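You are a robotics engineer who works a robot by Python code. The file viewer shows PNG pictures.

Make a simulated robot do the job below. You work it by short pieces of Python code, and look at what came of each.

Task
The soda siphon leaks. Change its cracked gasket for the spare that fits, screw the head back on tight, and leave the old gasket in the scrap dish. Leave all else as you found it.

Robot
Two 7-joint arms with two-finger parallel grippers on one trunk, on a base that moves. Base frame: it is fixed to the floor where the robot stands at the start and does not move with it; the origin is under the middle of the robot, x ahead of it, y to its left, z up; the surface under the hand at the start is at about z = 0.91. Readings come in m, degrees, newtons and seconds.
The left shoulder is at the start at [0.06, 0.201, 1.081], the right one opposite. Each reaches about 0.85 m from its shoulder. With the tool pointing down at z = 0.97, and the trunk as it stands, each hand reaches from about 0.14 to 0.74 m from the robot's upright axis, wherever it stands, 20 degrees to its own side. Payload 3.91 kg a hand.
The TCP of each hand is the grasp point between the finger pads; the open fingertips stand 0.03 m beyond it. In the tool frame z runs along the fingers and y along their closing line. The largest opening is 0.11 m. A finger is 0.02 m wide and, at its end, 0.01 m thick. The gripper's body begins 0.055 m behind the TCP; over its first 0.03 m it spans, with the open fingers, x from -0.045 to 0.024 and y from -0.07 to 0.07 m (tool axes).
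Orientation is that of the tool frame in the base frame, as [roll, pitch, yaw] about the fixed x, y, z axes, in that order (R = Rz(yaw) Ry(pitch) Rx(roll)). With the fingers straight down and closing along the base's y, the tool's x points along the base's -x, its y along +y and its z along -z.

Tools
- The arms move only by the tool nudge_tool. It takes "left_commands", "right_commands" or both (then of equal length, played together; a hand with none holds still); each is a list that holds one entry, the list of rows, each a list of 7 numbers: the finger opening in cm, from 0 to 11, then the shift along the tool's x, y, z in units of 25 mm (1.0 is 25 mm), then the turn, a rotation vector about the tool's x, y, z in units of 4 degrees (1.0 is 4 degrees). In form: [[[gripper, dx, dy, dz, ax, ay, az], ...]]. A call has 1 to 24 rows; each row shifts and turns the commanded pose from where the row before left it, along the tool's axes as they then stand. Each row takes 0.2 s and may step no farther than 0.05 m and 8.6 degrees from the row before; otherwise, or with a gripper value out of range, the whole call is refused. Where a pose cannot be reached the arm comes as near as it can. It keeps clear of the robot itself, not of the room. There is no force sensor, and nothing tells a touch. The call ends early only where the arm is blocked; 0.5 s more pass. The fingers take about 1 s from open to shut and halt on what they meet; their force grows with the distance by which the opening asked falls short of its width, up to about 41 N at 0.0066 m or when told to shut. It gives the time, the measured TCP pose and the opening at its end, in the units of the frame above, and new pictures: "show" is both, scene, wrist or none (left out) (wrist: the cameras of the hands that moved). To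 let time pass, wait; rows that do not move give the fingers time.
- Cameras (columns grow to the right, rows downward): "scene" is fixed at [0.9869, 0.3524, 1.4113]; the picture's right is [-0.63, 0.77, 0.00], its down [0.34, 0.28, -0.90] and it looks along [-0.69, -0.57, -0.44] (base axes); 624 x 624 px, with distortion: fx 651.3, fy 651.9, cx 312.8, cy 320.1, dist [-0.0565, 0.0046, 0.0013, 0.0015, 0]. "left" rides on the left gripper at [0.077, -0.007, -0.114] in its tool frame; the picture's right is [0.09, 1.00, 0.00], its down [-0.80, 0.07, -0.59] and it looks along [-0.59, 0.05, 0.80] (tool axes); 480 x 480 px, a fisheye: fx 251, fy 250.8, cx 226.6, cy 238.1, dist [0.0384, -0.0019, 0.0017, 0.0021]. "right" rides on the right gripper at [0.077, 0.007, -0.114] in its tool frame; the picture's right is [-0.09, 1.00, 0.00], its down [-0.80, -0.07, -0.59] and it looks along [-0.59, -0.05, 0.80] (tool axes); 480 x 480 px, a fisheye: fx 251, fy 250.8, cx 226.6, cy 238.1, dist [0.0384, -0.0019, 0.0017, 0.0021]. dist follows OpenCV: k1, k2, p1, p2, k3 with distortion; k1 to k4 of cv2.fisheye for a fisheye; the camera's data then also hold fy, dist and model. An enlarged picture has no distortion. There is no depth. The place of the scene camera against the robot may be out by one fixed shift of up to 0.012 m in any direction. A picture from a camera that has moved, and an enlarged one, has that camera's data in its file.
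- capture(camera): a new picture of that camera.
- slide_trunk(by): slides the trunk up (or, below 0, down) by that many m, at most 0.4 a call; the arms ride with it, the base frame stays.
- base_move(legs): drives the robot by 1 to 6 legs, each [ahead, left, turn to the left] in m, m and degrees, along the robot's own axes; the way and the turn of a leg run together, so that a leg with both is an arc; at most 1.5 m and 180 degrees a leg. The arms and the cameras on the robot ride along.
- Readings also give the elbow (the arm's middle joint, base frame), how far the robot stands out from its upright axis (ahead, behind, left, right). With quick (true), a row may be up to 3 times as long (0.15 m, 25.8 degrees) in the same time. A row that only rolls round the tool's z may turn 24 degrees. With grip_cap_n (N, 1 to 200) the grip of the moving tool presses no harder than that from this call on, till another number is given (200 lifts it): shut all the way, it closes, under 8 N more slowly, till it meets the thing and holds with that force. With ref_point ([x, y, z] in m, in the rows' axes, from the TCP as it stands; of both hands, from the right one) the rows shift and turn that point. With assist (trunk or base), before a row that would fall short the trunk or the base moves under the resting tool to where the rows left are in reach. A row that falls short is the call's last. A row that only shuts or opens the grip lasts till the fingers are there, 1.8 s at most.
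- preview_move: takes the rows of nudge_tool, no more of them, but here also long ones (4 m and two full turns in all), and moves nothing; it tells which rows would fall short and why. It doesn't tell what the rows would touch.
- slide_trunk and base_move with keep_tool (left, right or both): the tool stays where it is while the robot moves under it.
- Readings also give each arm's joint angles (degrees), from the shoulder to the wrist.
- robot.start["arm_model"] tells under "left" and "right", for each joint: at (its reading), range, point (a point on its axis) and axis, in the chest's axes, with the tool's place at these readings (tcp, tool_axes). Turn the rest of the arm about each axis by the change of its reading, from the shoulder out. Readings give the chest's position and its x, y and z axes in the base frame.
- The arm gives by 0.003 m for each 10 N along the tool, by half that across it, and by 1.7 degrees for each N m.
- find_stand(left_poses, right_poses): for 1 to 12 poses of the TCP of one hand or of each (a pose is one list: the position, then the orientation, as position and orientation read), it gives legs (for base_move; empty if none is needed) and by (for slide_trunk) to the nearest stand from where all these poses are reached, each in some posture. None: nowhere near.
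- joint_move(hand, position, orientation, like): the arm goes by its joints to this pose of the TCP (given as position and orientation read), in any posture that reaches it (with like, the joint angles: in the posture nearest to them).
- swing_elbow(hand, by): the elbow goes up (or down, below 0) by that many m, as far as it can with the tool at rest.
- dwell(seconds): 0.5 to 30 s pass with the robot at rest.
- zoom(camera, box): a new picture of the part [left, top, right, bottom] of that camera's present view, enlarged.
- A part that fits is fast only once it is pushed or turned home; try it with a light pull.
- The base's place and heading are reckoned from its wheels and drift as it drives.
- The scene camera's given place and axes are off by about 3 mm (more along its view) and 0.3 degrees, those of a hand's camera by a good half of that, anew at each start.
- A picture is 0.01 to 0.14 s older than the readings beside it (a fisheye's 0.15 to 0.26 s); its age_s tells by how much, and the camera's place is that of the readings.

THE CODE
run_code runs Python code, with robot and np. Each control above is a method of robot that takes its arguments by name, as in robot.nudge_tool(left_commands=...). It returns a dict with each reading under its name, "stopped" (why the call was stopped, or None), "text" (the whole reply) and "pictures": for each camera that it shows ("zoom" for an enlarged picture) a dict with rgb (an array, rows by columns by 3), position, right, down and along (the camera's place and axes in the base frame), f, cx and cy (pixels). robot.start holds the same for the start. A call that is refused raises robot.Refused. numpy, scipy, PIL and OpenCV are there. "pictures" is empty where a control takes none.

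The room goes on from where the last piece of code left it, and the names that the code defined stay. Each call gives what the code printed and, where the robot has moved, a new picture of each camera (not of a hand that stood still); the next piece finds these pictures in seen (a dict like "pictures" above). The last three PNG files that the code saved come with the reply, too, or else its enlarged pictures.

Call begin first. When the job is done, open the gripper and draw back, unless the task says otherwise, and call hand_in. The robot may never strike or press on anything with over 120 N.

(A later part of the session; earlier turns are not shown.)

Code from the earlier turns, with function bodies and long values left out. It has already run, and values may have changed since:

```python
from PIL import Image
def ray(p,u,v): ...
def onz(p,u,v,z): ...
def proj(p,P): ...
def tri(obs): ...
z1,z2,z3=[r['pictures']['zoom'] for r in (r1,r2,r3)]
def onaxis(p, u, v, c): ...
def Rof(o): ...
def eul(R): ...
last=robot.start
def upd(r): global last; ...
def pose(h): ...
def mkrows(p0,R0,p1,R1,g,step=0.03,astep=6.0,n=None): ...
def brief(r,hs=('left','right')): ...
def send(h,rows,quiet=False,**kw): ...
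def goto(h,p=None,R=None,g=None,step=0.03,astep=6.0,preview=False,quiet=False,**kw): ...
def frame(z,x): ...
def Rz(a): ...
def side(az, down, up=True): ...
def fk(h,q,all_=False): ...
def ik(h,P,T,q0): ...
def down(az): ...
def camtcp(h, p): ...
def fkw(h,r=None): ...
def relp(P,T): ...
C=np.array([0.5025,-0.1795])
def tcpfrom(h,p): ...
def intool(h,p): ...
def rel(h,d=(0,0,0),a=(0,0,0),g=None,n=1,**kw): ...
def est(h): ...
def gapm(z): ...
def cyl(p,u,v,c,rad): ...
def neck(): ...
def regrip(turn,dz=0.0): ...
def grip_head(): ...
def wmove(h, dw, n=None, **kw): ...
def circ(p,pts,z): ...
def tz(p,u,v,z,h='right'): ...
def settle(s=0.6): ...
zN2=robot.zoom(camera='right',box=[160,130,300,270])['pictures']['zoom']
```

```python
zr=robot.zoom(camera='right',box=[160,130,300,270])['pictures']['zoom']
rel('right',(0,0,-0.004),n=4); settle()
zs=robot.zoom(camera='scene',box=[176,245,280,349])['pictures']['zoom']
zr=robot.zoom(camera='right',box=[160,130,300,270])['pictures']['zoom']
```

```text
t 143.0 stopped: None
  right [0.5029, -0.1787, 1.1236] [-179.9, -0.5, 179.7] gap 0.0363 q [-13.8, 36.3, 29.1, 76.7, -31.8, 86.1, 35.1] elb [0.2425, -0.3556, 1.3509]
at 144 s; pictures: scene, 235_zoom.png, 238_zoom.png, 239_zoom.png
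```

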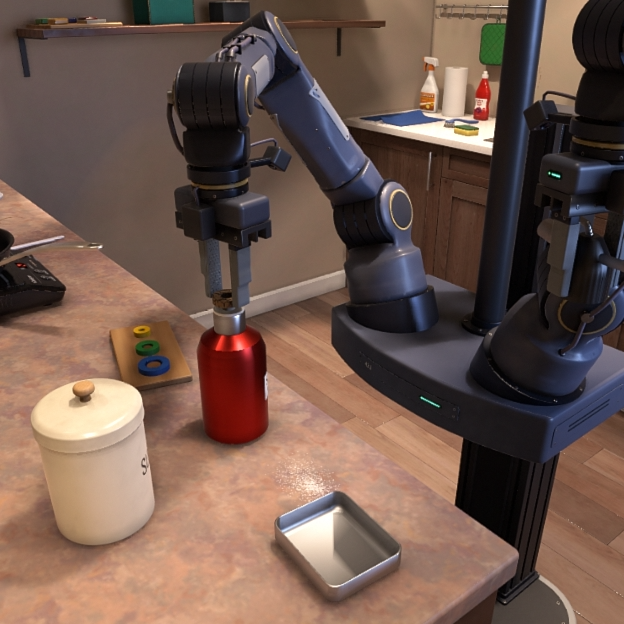

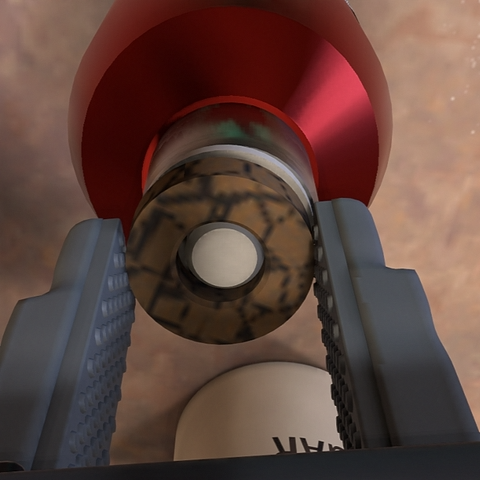

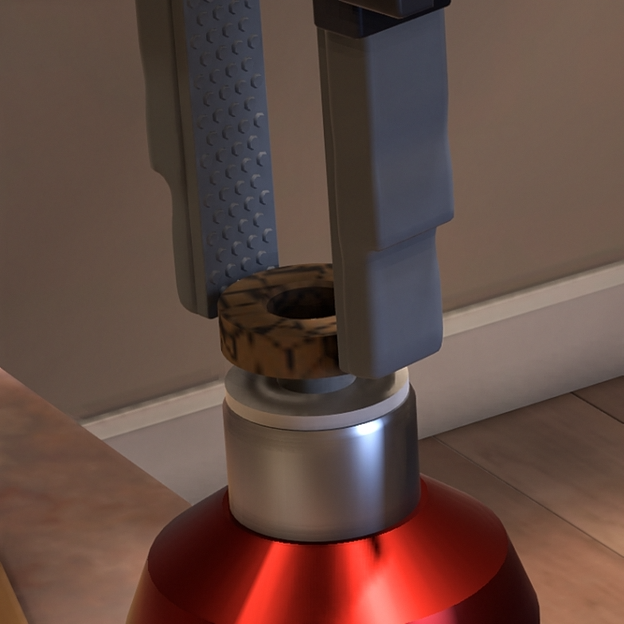

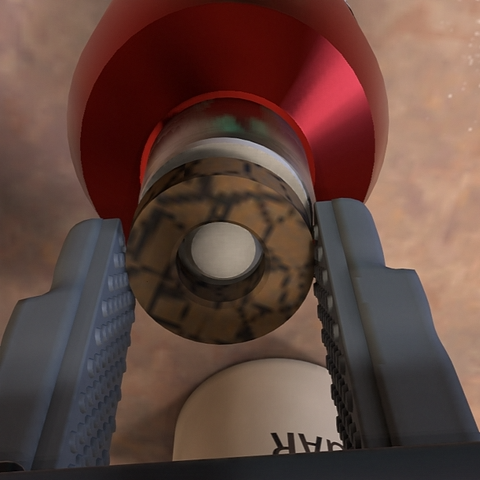

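```python
rel('right',(0,0,-0.008),n=4)
rel('right',(0,0,-0.04),n=3); settle()
zSeat=robot.zoom(camera='scene',box=[176,245,280,349])['pictures']['zoom']
goto('right',[0.585,0.05,1.07],down(180),preview=True)
```

```text
t 144.7 stopped: None
  right [0.5029, -0.1798, 1.1327] [-179.9, -0.5, 179.8] gap 0.0363 q [-13.2, 36.4, 30.9, 75.6, -32.5, 87.8, 35.3] elb [0.2469, -0.361, 1.3542]
t 145.7 stopped: None
  right [0.5031, -0.1794, 1.1733] [-179.9, -0.5, 179.8] gap 0.0363 q [-15.4, 35.6, 31.0, 69.3, -31.6, 94.3, 34.0] elb [0.2417, -0.3536, 1.3575]
9 every row is in reach
at 146 s; pictures: scene, right, 244_zoom.png
```

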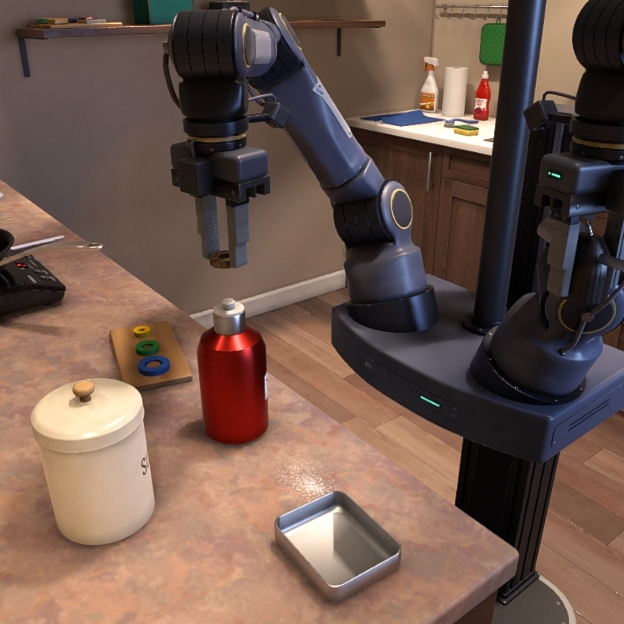

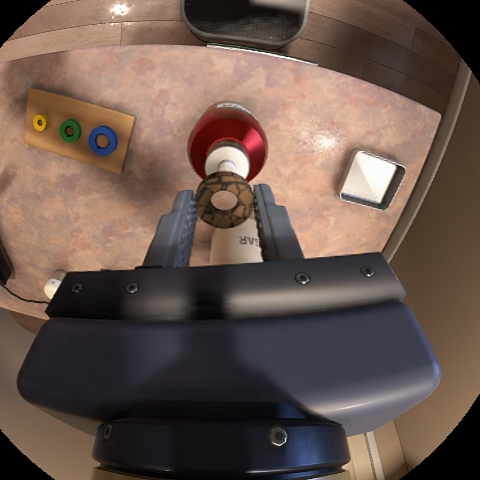

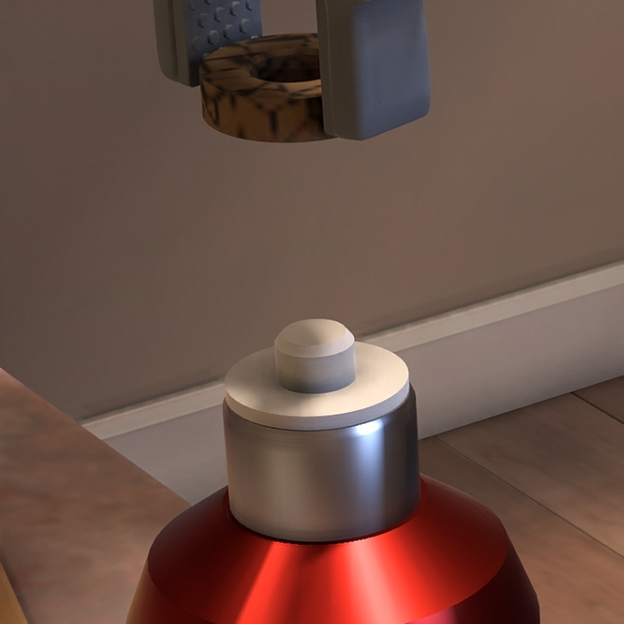

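```python
goto('right',[0.55,-0.04,1.16],down(190))
goto('right',[0.59,0.055,1.04],down(200)); settle()
p=est('right')
zD=robot.zoom(camera='right',box=[140,100,320,280])['pictures']['zoom']
```

```text
t 147.8 stopped: None
  right [0.5486, -0.0388, 1.1599] [179.9, 0.0, -170.1] gap 0.0363 q [-33.0, 56.2, 29.2, 43.7, -36.2, 100.2, 30.6] elb [0.3118, -0.2432, 1.3102]
t 149.5 stopped: None
  right [0.5905, 0.0564, 1.0405] [-179.5, 0.4, -159.7] gap 0.0363 q [-40.1, 78.5, 28.4, 25.4, -41.1, 94.7, 20.5] elb [0.354, -0.1462, 1.2187]
right cam [0.5919 0.055  1.0384] [-179.6062    0.2469 -159.6983] fk [0.5896 0.0572 1.0406] [-179.5808    0.4085 -159.7122] read [0.5889 0.0553 1.0397]
at 150 s; pictures: scene, right, 251_zoom.png
```

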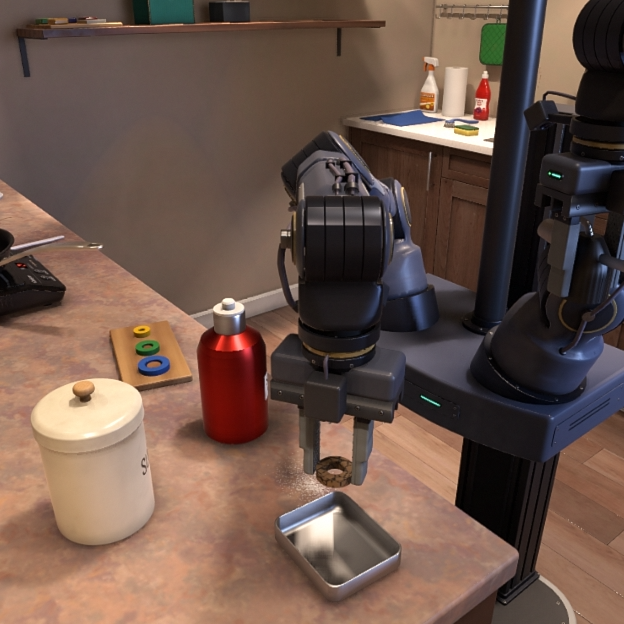

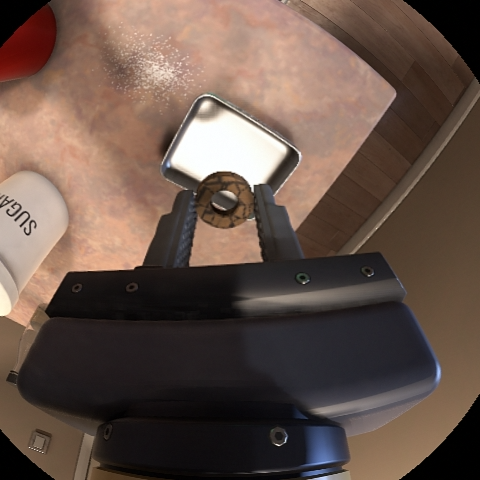

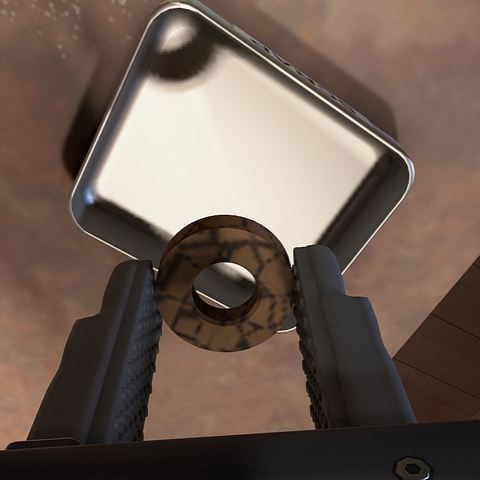

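```python
scn=seen['scene']
for a,b in [((168,6),(337,491)),((411,178),(401,550)),((72,222),(275,522))]:
    print(tri([(zD,*a),(scn,*b)]))
a=onz(zD,411,178,0.941);b=onz(zD,72,222,0.941);print(a,b,(a+b)/2)
D=(a+b)/2
goto('right',[D[0],D[1],0.975],down(200),step=0.02); settle()
p=est('right')
zs=robot.zoom(camera='scene',box=[260,450,420,610])['pictures']['zoom']
```

```text
(array([0.5392, 0.0193, 0.93  ]), [0.0, 0.0])
(array([0.5688, 0.12  , 0.9304]), [0.0007, 0.0007])
(array([ 0.6194, -0.0013,  0.932 ]), [0.0014, 0.0014])
[0.5667 0.1154 0.941 ] [ 0.616  -0.0011  0.941 ] [0.5913 0.0571 0.941 ]
t 151.9 stopped: None
  right [0.5942, 0.0565, 0.9764] [179.9, 0.0, -160.2] gap 0.0363 q [-37.3, 81.4, 27.2, 31.2, -40.7, 86.9, 22.6] elb [0.3618, -0.1554, 1.1994]
right cam [0.5956 0.056  0.9763] [ 179.9787   -0.0099 -160.1884] fk [0.5933 0.0588 0.9776] [ 179.9909    0.0319 -160.2002] read [0.594  0.0567 0.9761]
at 153 s; pictures: scene, right, 256_zoom.png
```

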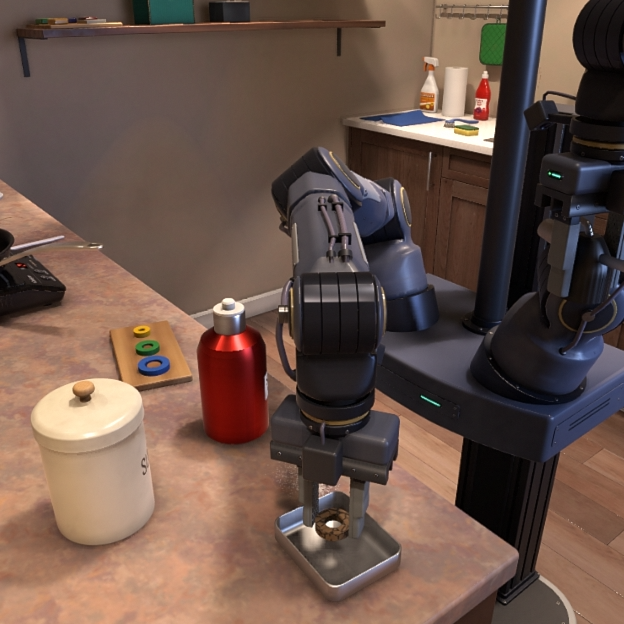

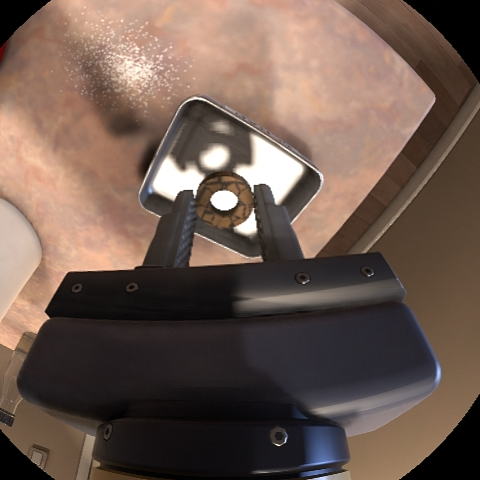

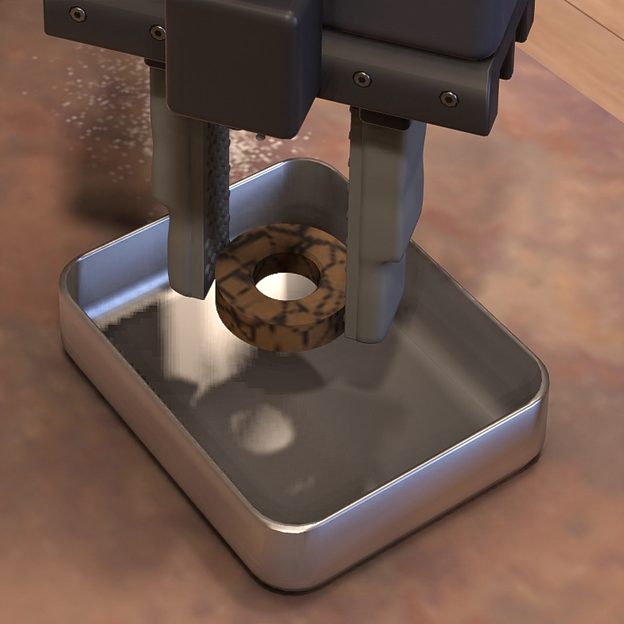

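```python
wmove('right',[0,0.002,-0.028],n=4); settle()
zs=robot.zoom(camera='scene',box=[260,450,420,610])['pictures']['zoom']
rel('right',g=4.8); settle()
wmove('right',[0,0,0.07],n=4); settle()
zs=robot.zoom(camera='scene',box=[260,450,420,610])['pictures']['zoom']
```

```text
t 153.7 stopped: None
  right [0.5941, 0.058, 0.9463] [180.0, -0.1, -160.2] gap 0.0363 q [-35.9, 83.4, 28.9, 33.2, -43.3, 83.9, 23.9] elb [0.369, -0.1592, 1.1878]
t 155.1 stopped: None
  right [0.5938, 0.0576, 0.9466] [180.0, -0.1, -160.2] gap 0.0483 q [-35.9, 83.3, 28.9, 33.2, -43.3, 84.0, 23.9] elb [0.369, -0.1592, 1.1878]
t 157.0 stopped: None
  right [0.5943, 0.0583, 1.0168] [180.0, -0.1, -160.2] gap 0.0483 q [-39.5, 80.9, 28.9, 24.5, -41.6, 93.4, 20.7] elb [0.3555, -0.1461, 1.2057]
at 158 s; pictures: scene, right, 260_zoom.png, 265_zoom.png
```

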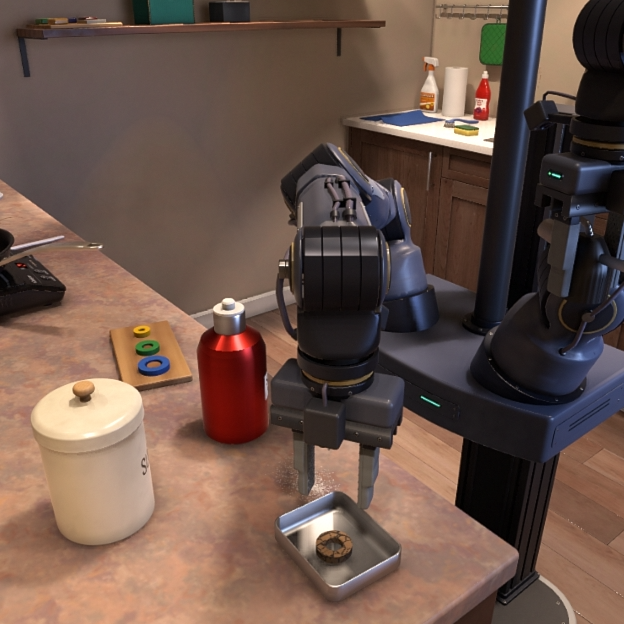

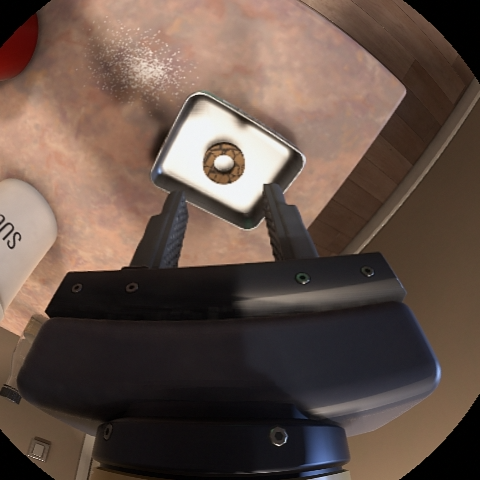

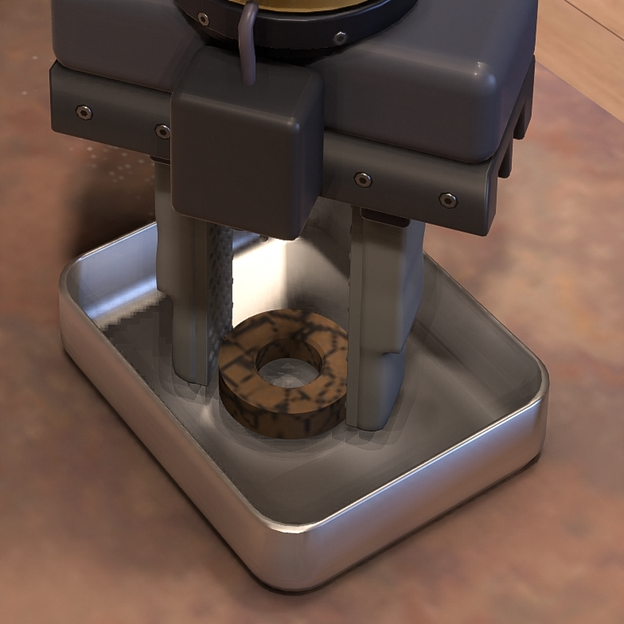

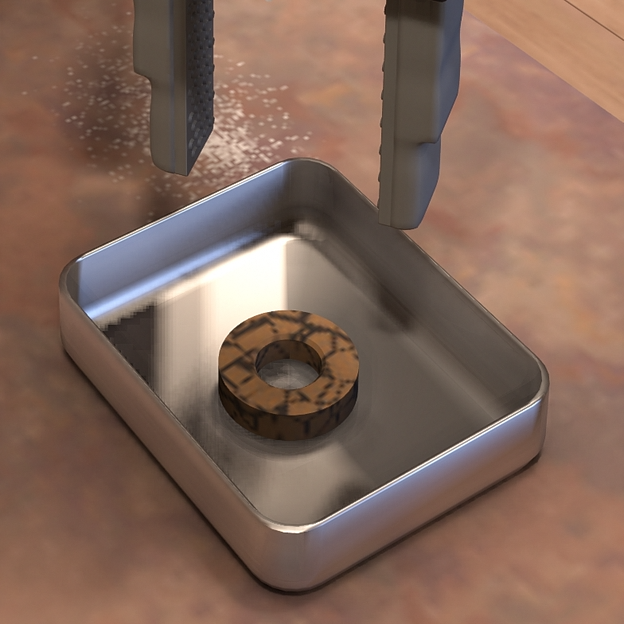

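```python
goto('right',[0.55,0.0,1.17],down(200))
goto('right',[0.457,-0.422,1.17],down(242),g=5.6)
goto('right',[0.457,-0.422,1.01],down(242)); settle()
p=est('right')
zG1=robot.zoom(camera='right',box=[160,110,300,250])['pictures']['zoom']
```

```text
t 159.5 stopped: None
  right [0.5495, 0.0004, 1.1716] [179.9, 0.0, -160.1] gap 0.0483 q [-38.3, 62.4, 31.9, 31.9, -39.8, 105.9, 21.2] elb [0.3221, -0.1999, 1.2956]
t 163.5 stopped: None
  right [0.4596, -0.4239, 1.1678] [179.9, 0.2, -118.0] gap 0.0561 q [23.4, 21.6, 40.2, 75.7, -32.8, 92.9, -58.5] elb [0.1485, -0.4441, 1.3614]
t 165.2 stopped: None
  right [0.4541, -0.4214, 1.0098] [-179.9, 0.0, -118.0] gap 0.0561 q [28.9, 28.3, 35.8, 96.0, -39.7, 67.6, -52.1] elb [0.1704, -0.4704, 1.3337]
right cam [ 0.4558 -0.4209  1.0096] [-179.8429   -0.0527 -118.0065] fk [ 0.4561 -0.4197  1.011 ] [-179.8276   -0.0438 -117.9608] read [ 0.4556 -0.4205  1.0111]
at 166 s; pictures: scene, right, 272_zoom.png
```

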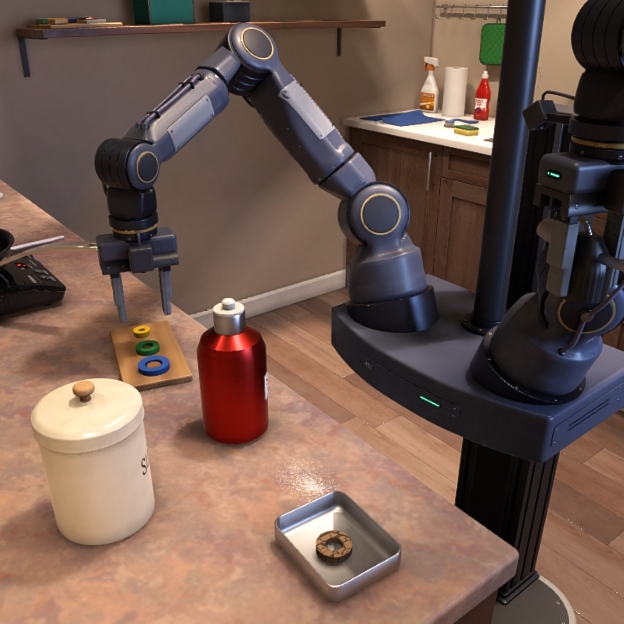

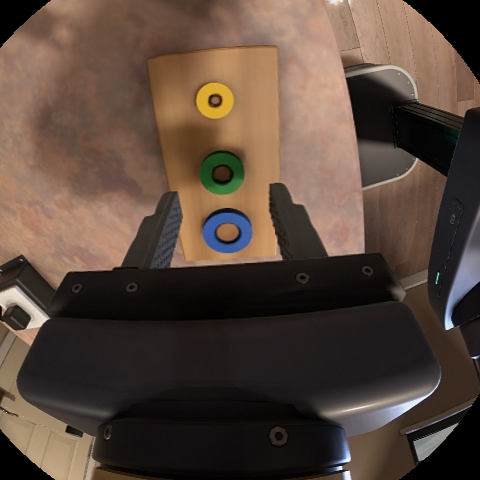

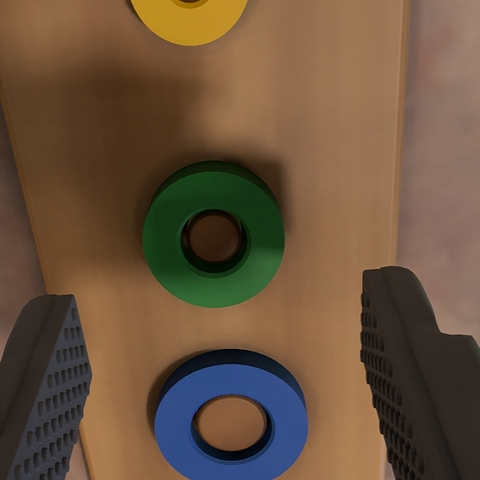

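```python
gp=[(143,238),(213,171),(285,237),(214,307)]; gi=[(179,240),(214,205),(250,239),(215,276)]
for zt in (0.9305,):
    print('green',circ(zG1,gp,zt),circ(zG1,gi,zt))
    print('blue',circ(zG1,[(154,425),(230,363),(307,420),(180,475)],zt),circ(zG1,[(191,426),(231,393),(272,424),(233,463)],zt))
print(tri([(zG1,214.5,240),(z2,286,244)]))
print('in tool',tz(zG1,214.5,240,1.0105-0.9305))
d=tz(zG1,214.5,240,1.0105-0.9305)-np.array([0.0009,-0.0012,0])
rel('right',(d[0],d[1],0.040),n=3); settle()
p=est('right')
zG2=robot.zoom(camera='right',box=[160,130,300,270])['pictures']['zoom']
zs=robot.zoom(camera='scene',box=[96,285,200,389])['pictures']['zoom']
```

```text
green (array([ 0.4594, -0.4219]), np.float64(0.0370321644471577)) (array([ 0.4592, -0.4221]), np.float64(0.018936436239608164))
blue (array([ 0.4886, -0.369 ]), np.float64(0.047523813451036845)) (array([ 0.4881, -0.3691]), np.float64(0.02572287248941452))
(array([ 0.4584, -0.4202,  0.9266]), [0.0017, 0.0017])
in tool [-0.0005 -0.0033  0.08  ]
t 166.8 stopped: None
  right [0.4581, -0.4205, 0.9695] [-179.9, 0.0, -118.0] gap 0.0561 q [28.5, 32.3, 33.3, 97.9, -43.0, 62.3, -49.8] elb [0.1858, -0.4745, 1.3187]
right cam [ 0.4592 -0.4196  0.9692] [-179.9203   -0.0767 -117.9013] fk [ 0.4581 -0.4183  0.9702] [-179.8794   -0.0323 -118.0106] read [ 0.4582 -0.4204  0.9699]
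at 167 s; pictures: scene, right, 277_zoom.png, 278_zoom.png
```

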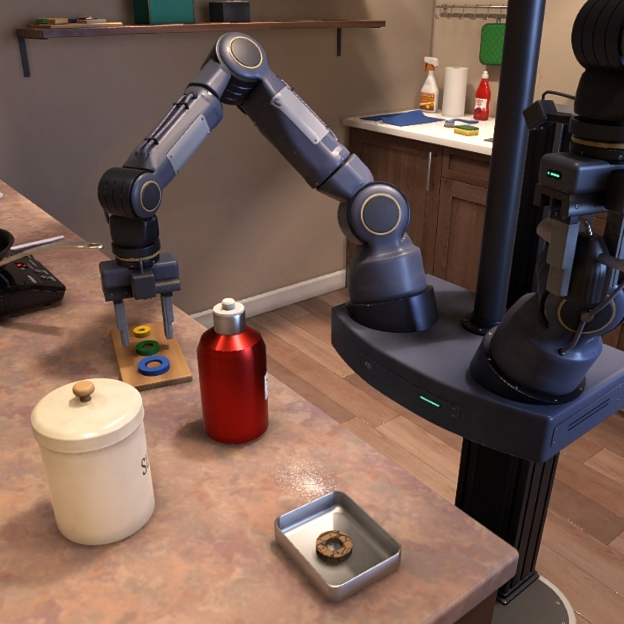

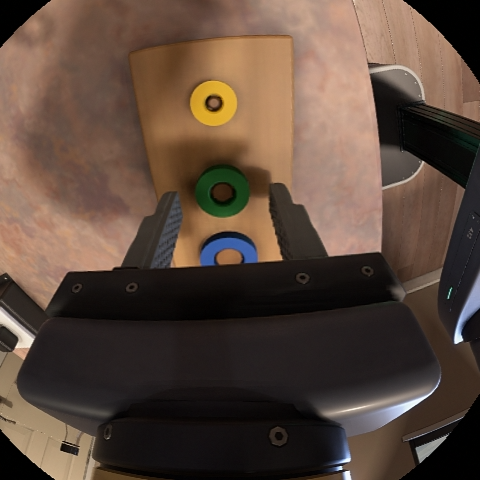

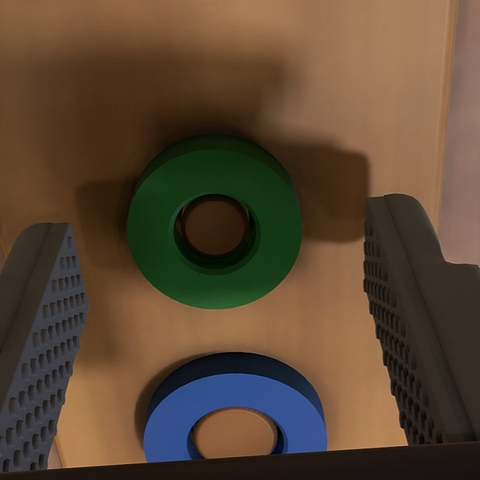

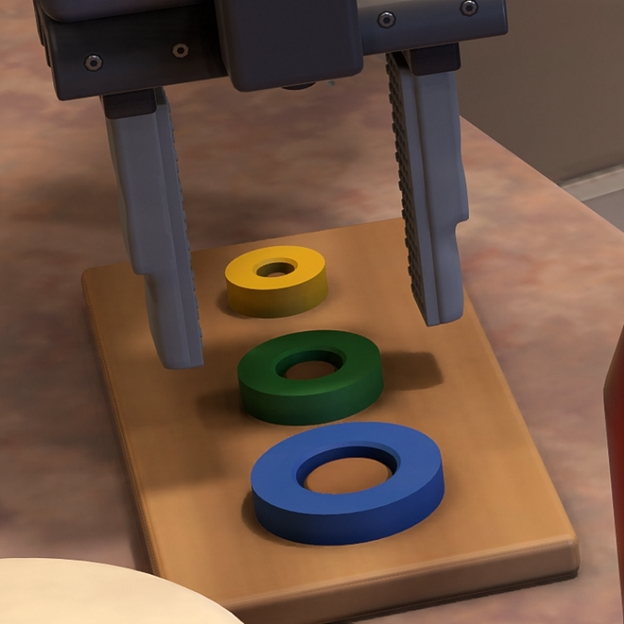

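```python
rel('right',(0.001,-0.0014,0.0145),g=4.8,n=3); settle()
zG3=robot.zoom(camera='right',box=[160,130,300,270])['pictures']['zoom']
rel('right',g=0,grip_cap_n=18); settle()
brief(last,('right',))
zG4=robot.zoom(camera='right',box=[160,130,300,270])['pictures']['zoom']
zs=robot.zoom(camera='scene',box=[96,285,200,389])['pictures']['zoom']
```

```text
t 168.4 stopped: None
  right [0.4584, -0.4221, 0.9528] [-180.0, -0.1, -118.0] gap 0.0485 q [28.6, 33.9, 32.2, 98.1, -44.2, 60.6, -49.5] elb [0.1895, -0.4807, 1.3111]
t 170.3 stopped: None
  right [0.4576, -0.422, 0.9547] [179.8, -0.1, -118.0] gap 0.0366 q [29.7, 34.3, 33.8, 98.0, -45.1, 61.4, -48.9] elb [0.1899, -0.4862, 1.3148]
t 170.9 stopped: None
  right [0.4578, -0.4219, 0.9546] [179.8, 0.0, -118.0] gap 0.0366 q [29.7, 34.3, 33.8, 98.0, -45.1, 61.3, -48.9] elb [0.1899, -0.4862, 1.3148]
at 171 s; pictures: scene, right, 282_zoom.png, 285_zoom.png, 286_zoom.png
```

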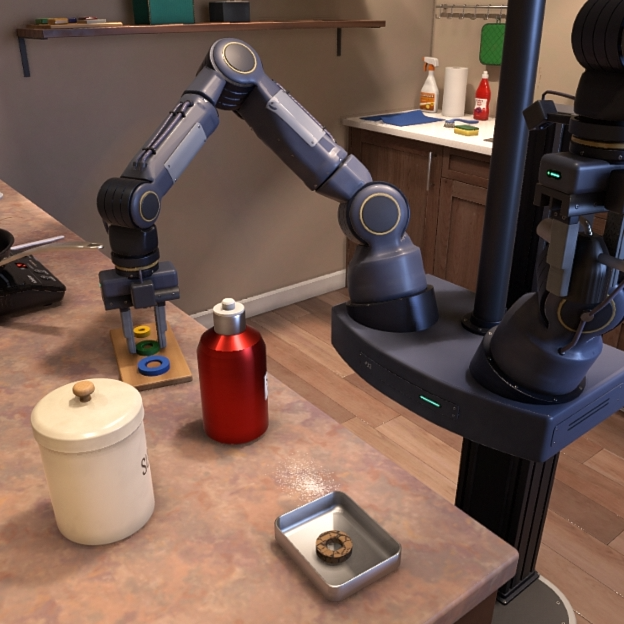

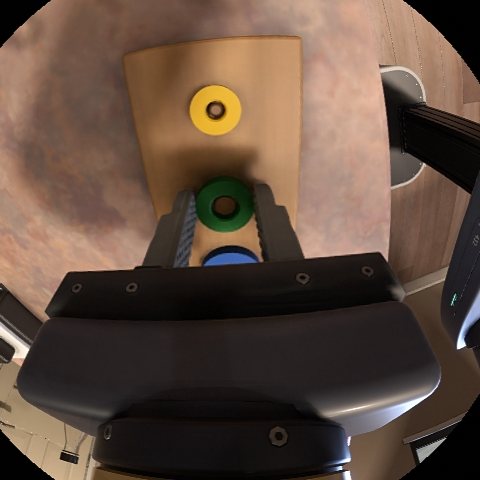

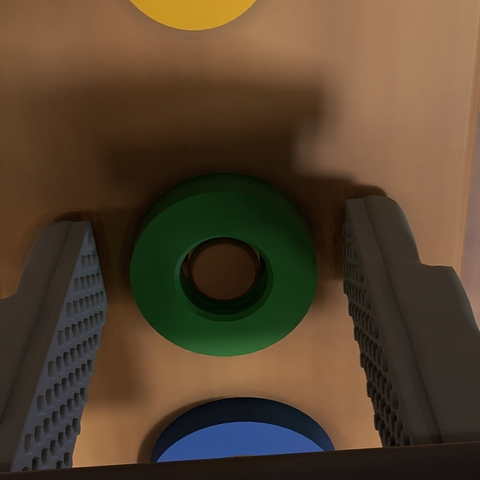

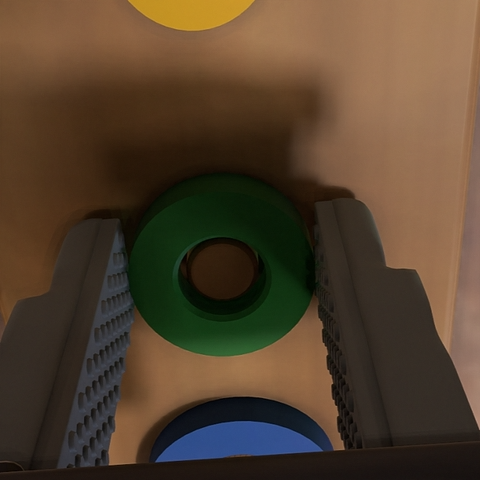

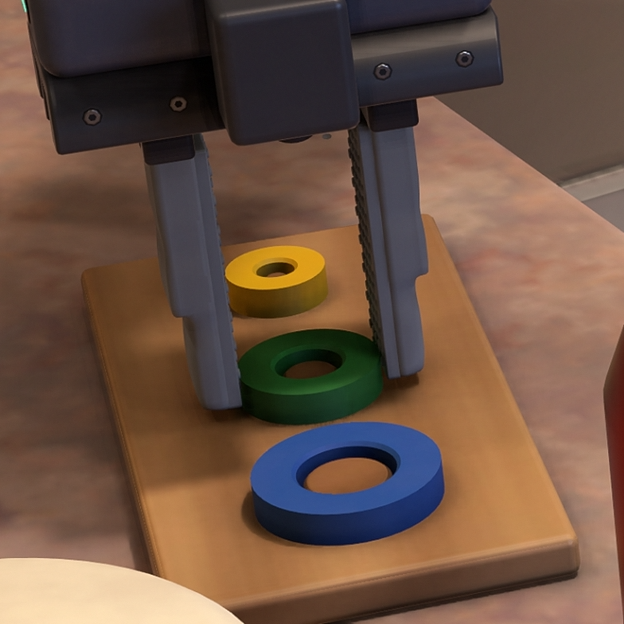

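```python
wmove('right',[0,0,0.03],n=3)
goto('right',[0.457,-0.41,1.17],down(230))
goto('right',[0.499,-0.178,1.17],down(180))
goto('right',[0.499,-0.178,1.14],down(180),step=0.012); settle()
p=est('right')
zP1=robot.zoom(camera='right',box=[160,130,300,270])['pictures']['zoom']
zs=robot.zoom(camera='scene',box=[176,245,280,349])['pictures']['zoom']
```

```text
t 171.9 stopped: None
  right [0.4589, -0.4227, 0.985] [179.8, -0.1, -118.0] gap 0.0366 q [29.2, 31.5, 35.1, 96.3, -42.3, 65.2, -50.6] elb [0.1797, -0.4758, 1.3189]
t 173.9 stopped: None
  right [0.4563, -0.4077, 1.1702] [-179.7, 0.2, -129.8] gap 0.0366 q [20.4, 20.0, 37.7, 77.9, -31.4, 91.6, -45.2] elb [0.1437, -0.4354, 1.3655]
t 176.6 stopped: None
  right [0.4989, -0.1794, 1.1699] [-180.0, 0.1, 180.0] gap 0.0366 q [-13.8, 35.3, 33.4, 71.0, -32.8, 93.4, 34.9] elb [0.2401, -0.355, 1.3552]
t 178.4 stopped: None
  right [0.4975, -0.1789, 1.1414] [-180.0, 0.1, -179.9] gap 0.0366 q [-12.5, 35.5, 32.7, 75.9, -33.0, 88.4, 35.8] elb [0.2433, -0.3617, 1.3541]
right cam [ 0.4982 -0.1799  1.1398] [ 179.9846    0.0183 -179.9843] fk [ 0.4981 -0.1779  1.1407] [-179.969     0.0539 -179.9445] read [ 0.498  -0.1788  1.1416]
at 179 s; pictures: scene, right, 294_zoom.png, 295_zoom.png
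```

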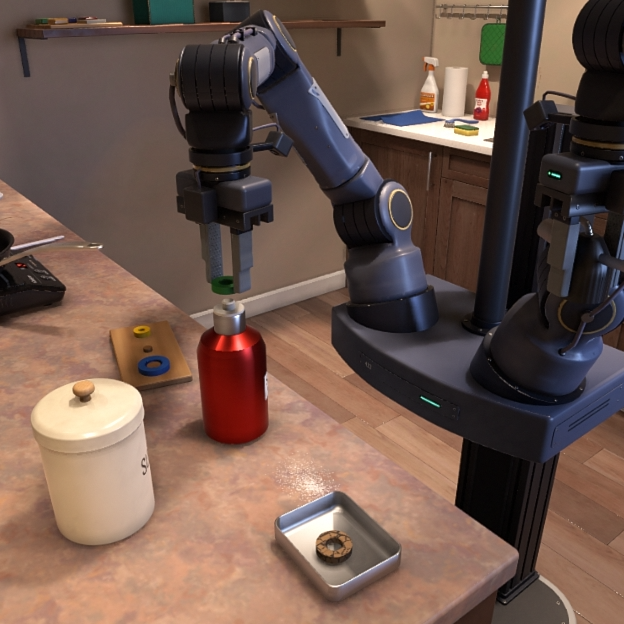

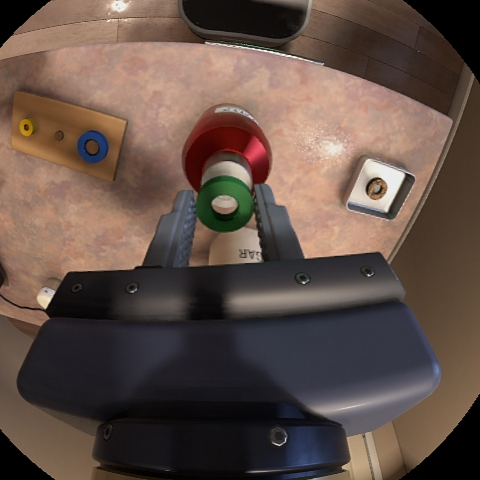

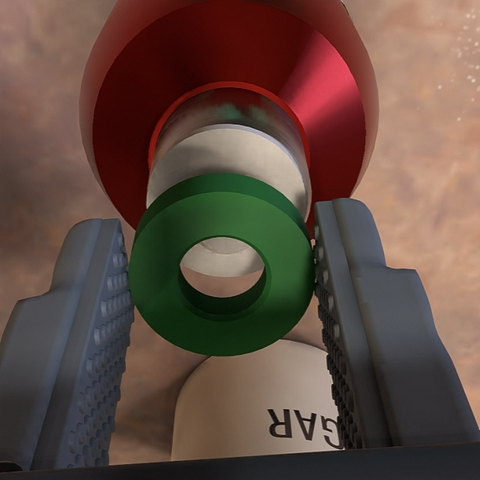

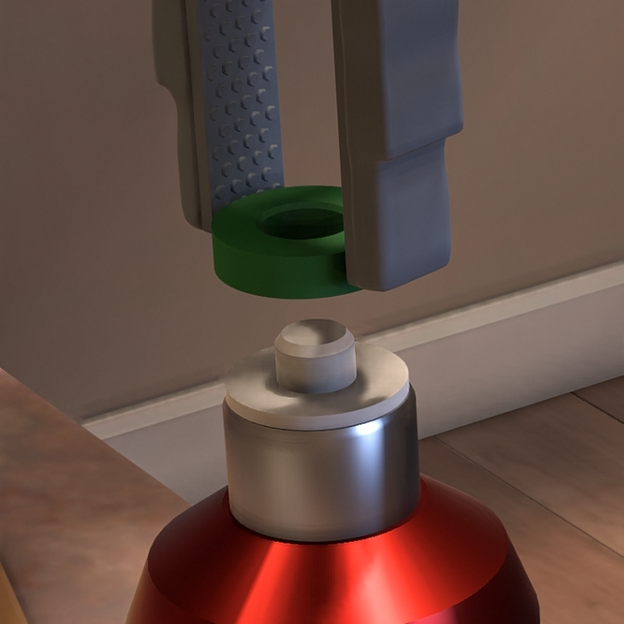

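```python
def circt(p,pts,z,h='right'):
    Q=np.array([tz(p,u,v,z,h)[:2] for u,v in pts]); A=np.c_[2*Q,np.ones(len(Q))]; s=np.linalg.lstsq(A,(Q**2).sum(1),rcond=None)[0]
    return s[:2],round(2*np.sqrt(s[2]+s[0]**2+s[1]**2),4)
print(onaxis(zs,304.5,221,C),onaxis(zs,314.5,338,C))
for zt in (0.022,0.023,0.024):
    print('gasket',zt,circt(zP1,[(130,272),(222,192),(315,268),(222,356)],zt))
for zt in (0.057,0.058,0.059):
    print('seat',zt,circt(zP1,[(148,192),(228,129),(309,190),(222,278)],zt))
im=zP1['rgb']; Image.fromarray(im).crop((110,100,340,330)).resize((920,920),Image.BICUBIC).save('a.png')
```

```text
(1.1135, -0.0017) (1.088, -0.0023)
gasket 0.022 (array([-0.0005, -0.0008]), np.float64(0.0365))
gasket 0.023 (array([-0.001 , -0.0009]), np.float64(0.0367))
gasket 0.024 (array([-0.0016, -0.0009]), np.float64(0.037))
seat 0.057 (array([-0.0015,  0.0003]), np.float64(0.0376))
seat 0.058 (array([-0.002 ,  0.0003]), np.float64(0.0378))
seat 0.059 (array([-0.0024,  0.0002]), np.float64(0.038))
at 179 s; pictures: a.png
```

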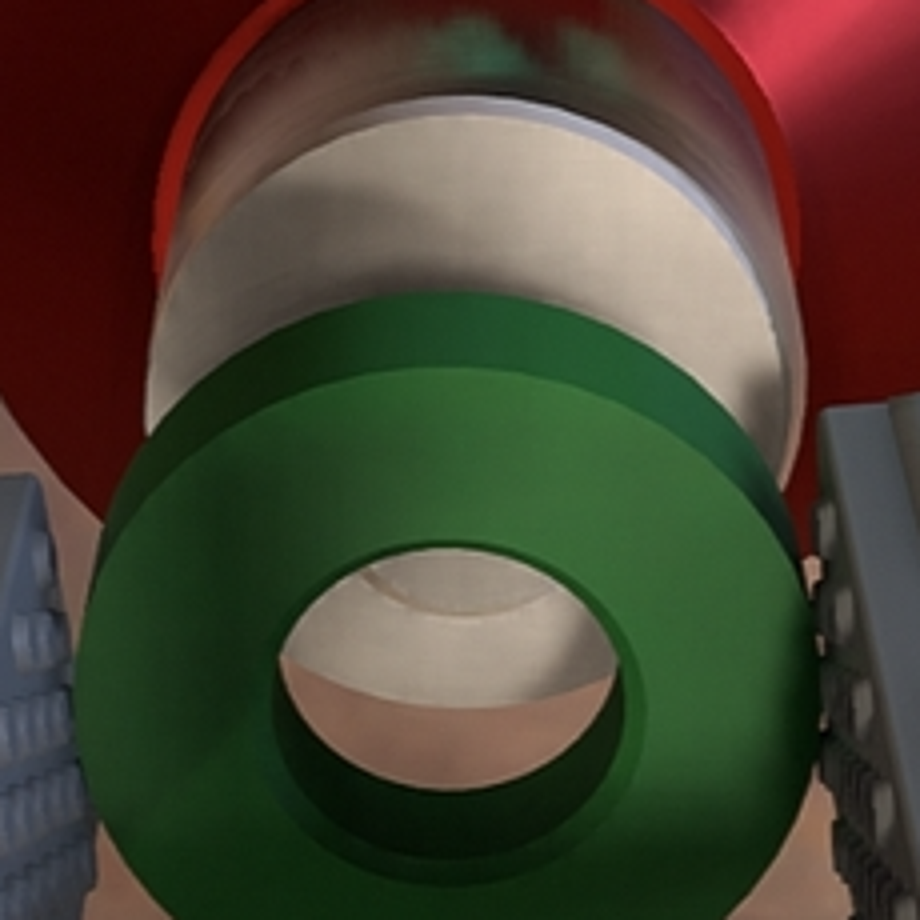

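```python
rel('right',(-0.0003,0.0008,0.012),n=4); settle()
zP2=robot.zoom(camera='right',box=[160,130,300,270])['pictures']['zoom']
zs=robot.zoom(camera='scene',box=[176,245,280,349])['pictures']['zoom']
```

```text
t 180.1 stopped: None
  right [0.4996, -0.1777, 1.1284] [-179.8, -0.1, -179.9] gap 0.0366 q [-12.2, 36.0, 32.3, 77.3, -33.3, 86.7, 36.2] elb [0.2466, -0.362, 1.3504]
at 181 s; pictures: scene, right, 299_zoom.png, 300_zoom.png
```

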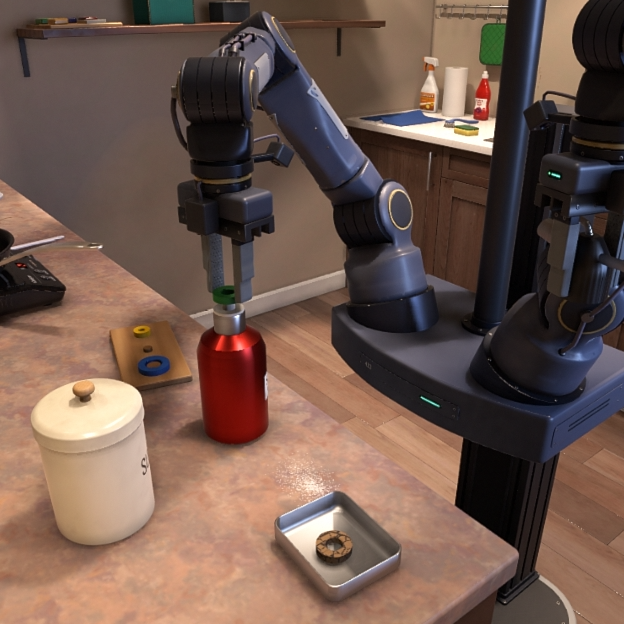

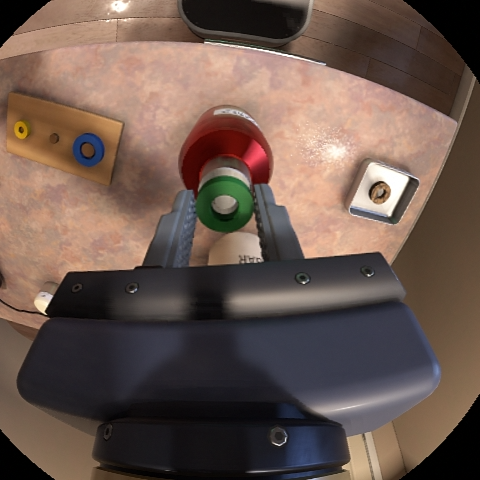

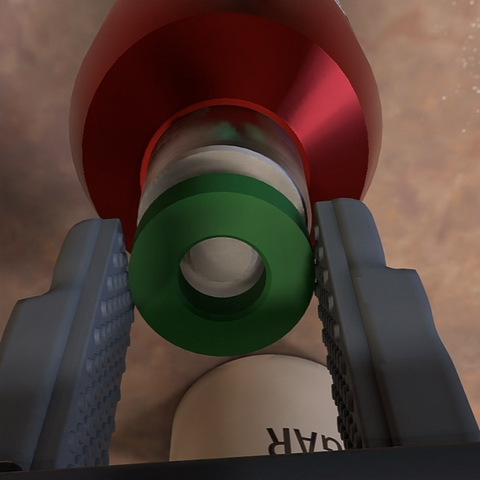

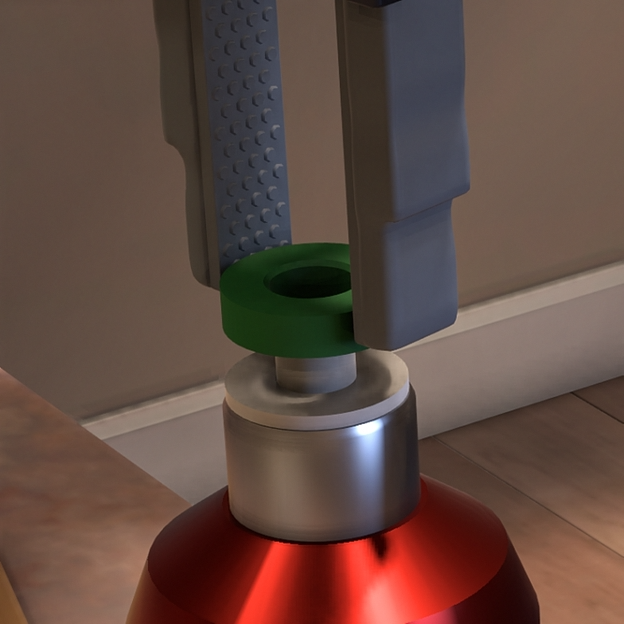

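```python
rel('right',(0,-0.0002,0.007),n=4); settle()
zs=robot.zoom(camera='scene',box=[176,245,280,349])['pictures']['zoom']
rel('right',(0,0,0.006),n=4); settle()
zP3=robot.zoom(camera='right',box=[160,130,300,270])['pictures']['zoom']
zs=robot.zoom(camera='scene',box=[176,245,280,349])['pictures']['zoom']
```

```text
t 181.7 stopped: None
  right [0.5006, -0.1777, 1.1201] [-179.8, -0.1, -179.9] gap 0.0366 q [-12.0, 36.4, 32.0, 78.1, -33.5, 85.6, 36.2] elb [0.2505, -0.3632, 1.3496]
t 183.6 stopped: None
  right [0.4989, -0.1788, 1.1164] [-179.9, 0.0, -179.9] gap 0.0366 q [-11.7, 36.4, 31.9, 79.0, -33.5, 84.6, 36.4] elb [0.2482, -0.3659, 1.3517]
at 184 s; pictures: scene, right, 304_zoom.png, 307_zoom.png, 308_zoom.png
```

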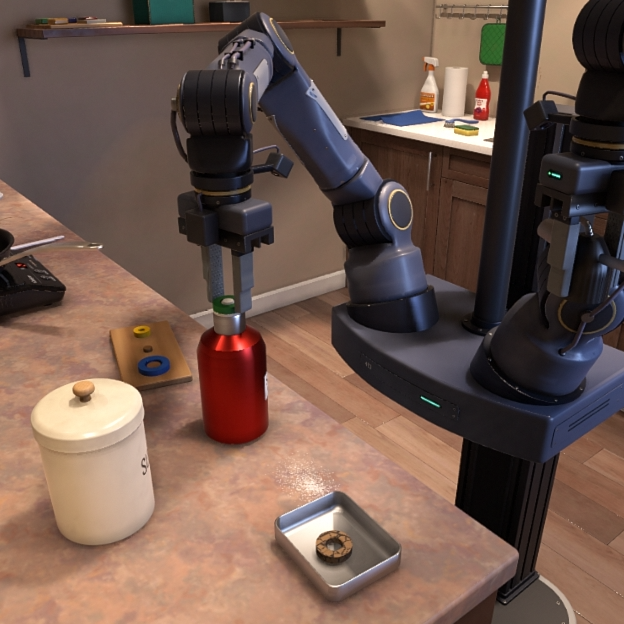

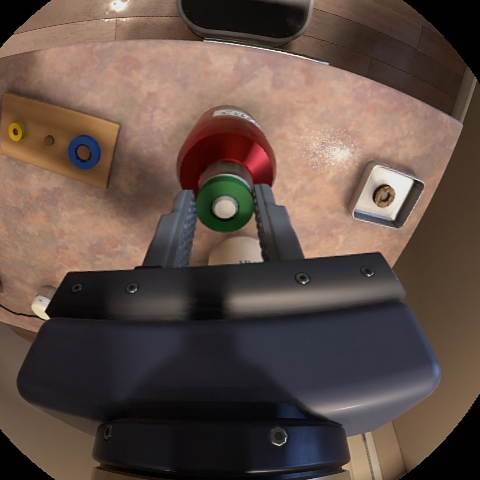

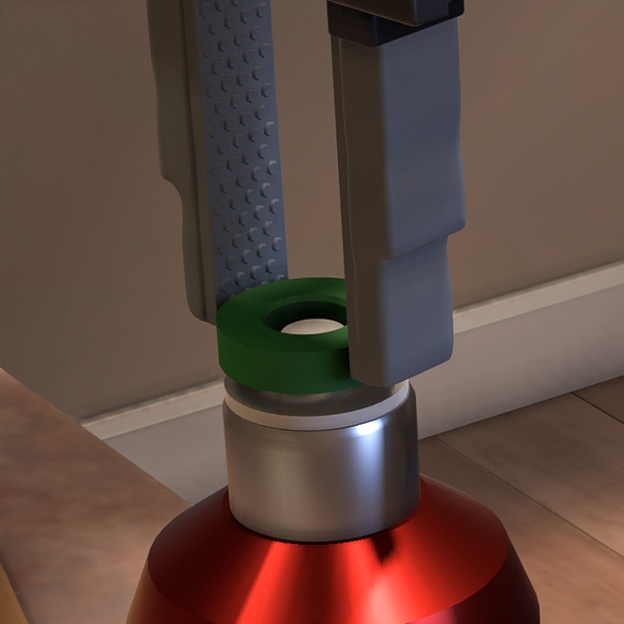

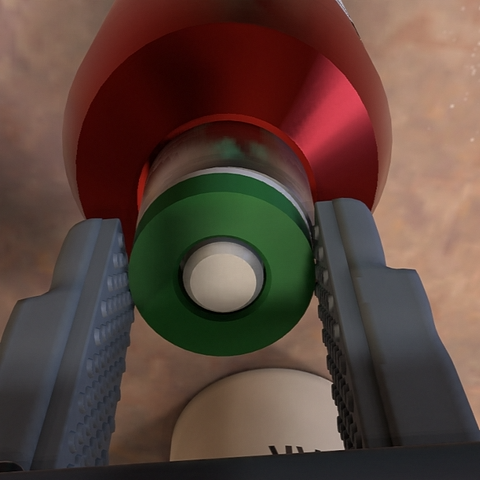

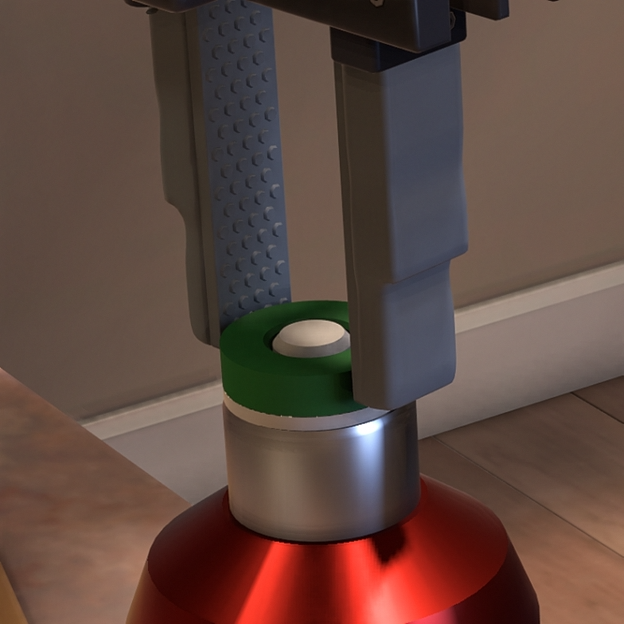

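```python
rel('right',(0,0,0.0012)); settle()
rel('right',(0,0,-0.0012),quiet=True)
rel('right',g=5.6); settle()
rel('right',(0,0,-0.075),n=5); settle()
zP4=robot.zoom(camera='right',box=[180,120,280,220])['pictures']['zoom']
zSeated=robot.zoom(camera='scene',box=[176,245,280,349])['pictures']['zoom']
```

```text
t 184.4 stopped: None
  right [0.4989, -0.1789, 1.1163] [-179.9, 0.0, -179.9] gap 0.0366 q [-11.7, 36.4, 31.9, 79.0, -33.5, 84.6, 36.3] elb [0.2482, -0.3659, 1.3517]
t 186.4 stopped: None
  right [0.4999, -0.1795, 1.1147] [-179.9, -0.1, -179.9] gap 0.0569 q [-11.7, 36.5, 31.8, 79.0, -33.5, 84.6, 36.3] elb [0.2482, -0.3659, 1.3517]
t 188.6 stopped: None
  right [0.4995, -0.1791, 1.1899] [-179.9, -0.1, -179.9] gap 0.0569 q [-15.8, 35.0, 32.0, 67.3, -31.8, 96.8, 33.6] elb [0.2415, -0.3517, 1.3584]
at 189 s; pictures: scene, right, 317_zoom.png, 318_zoom.png
```

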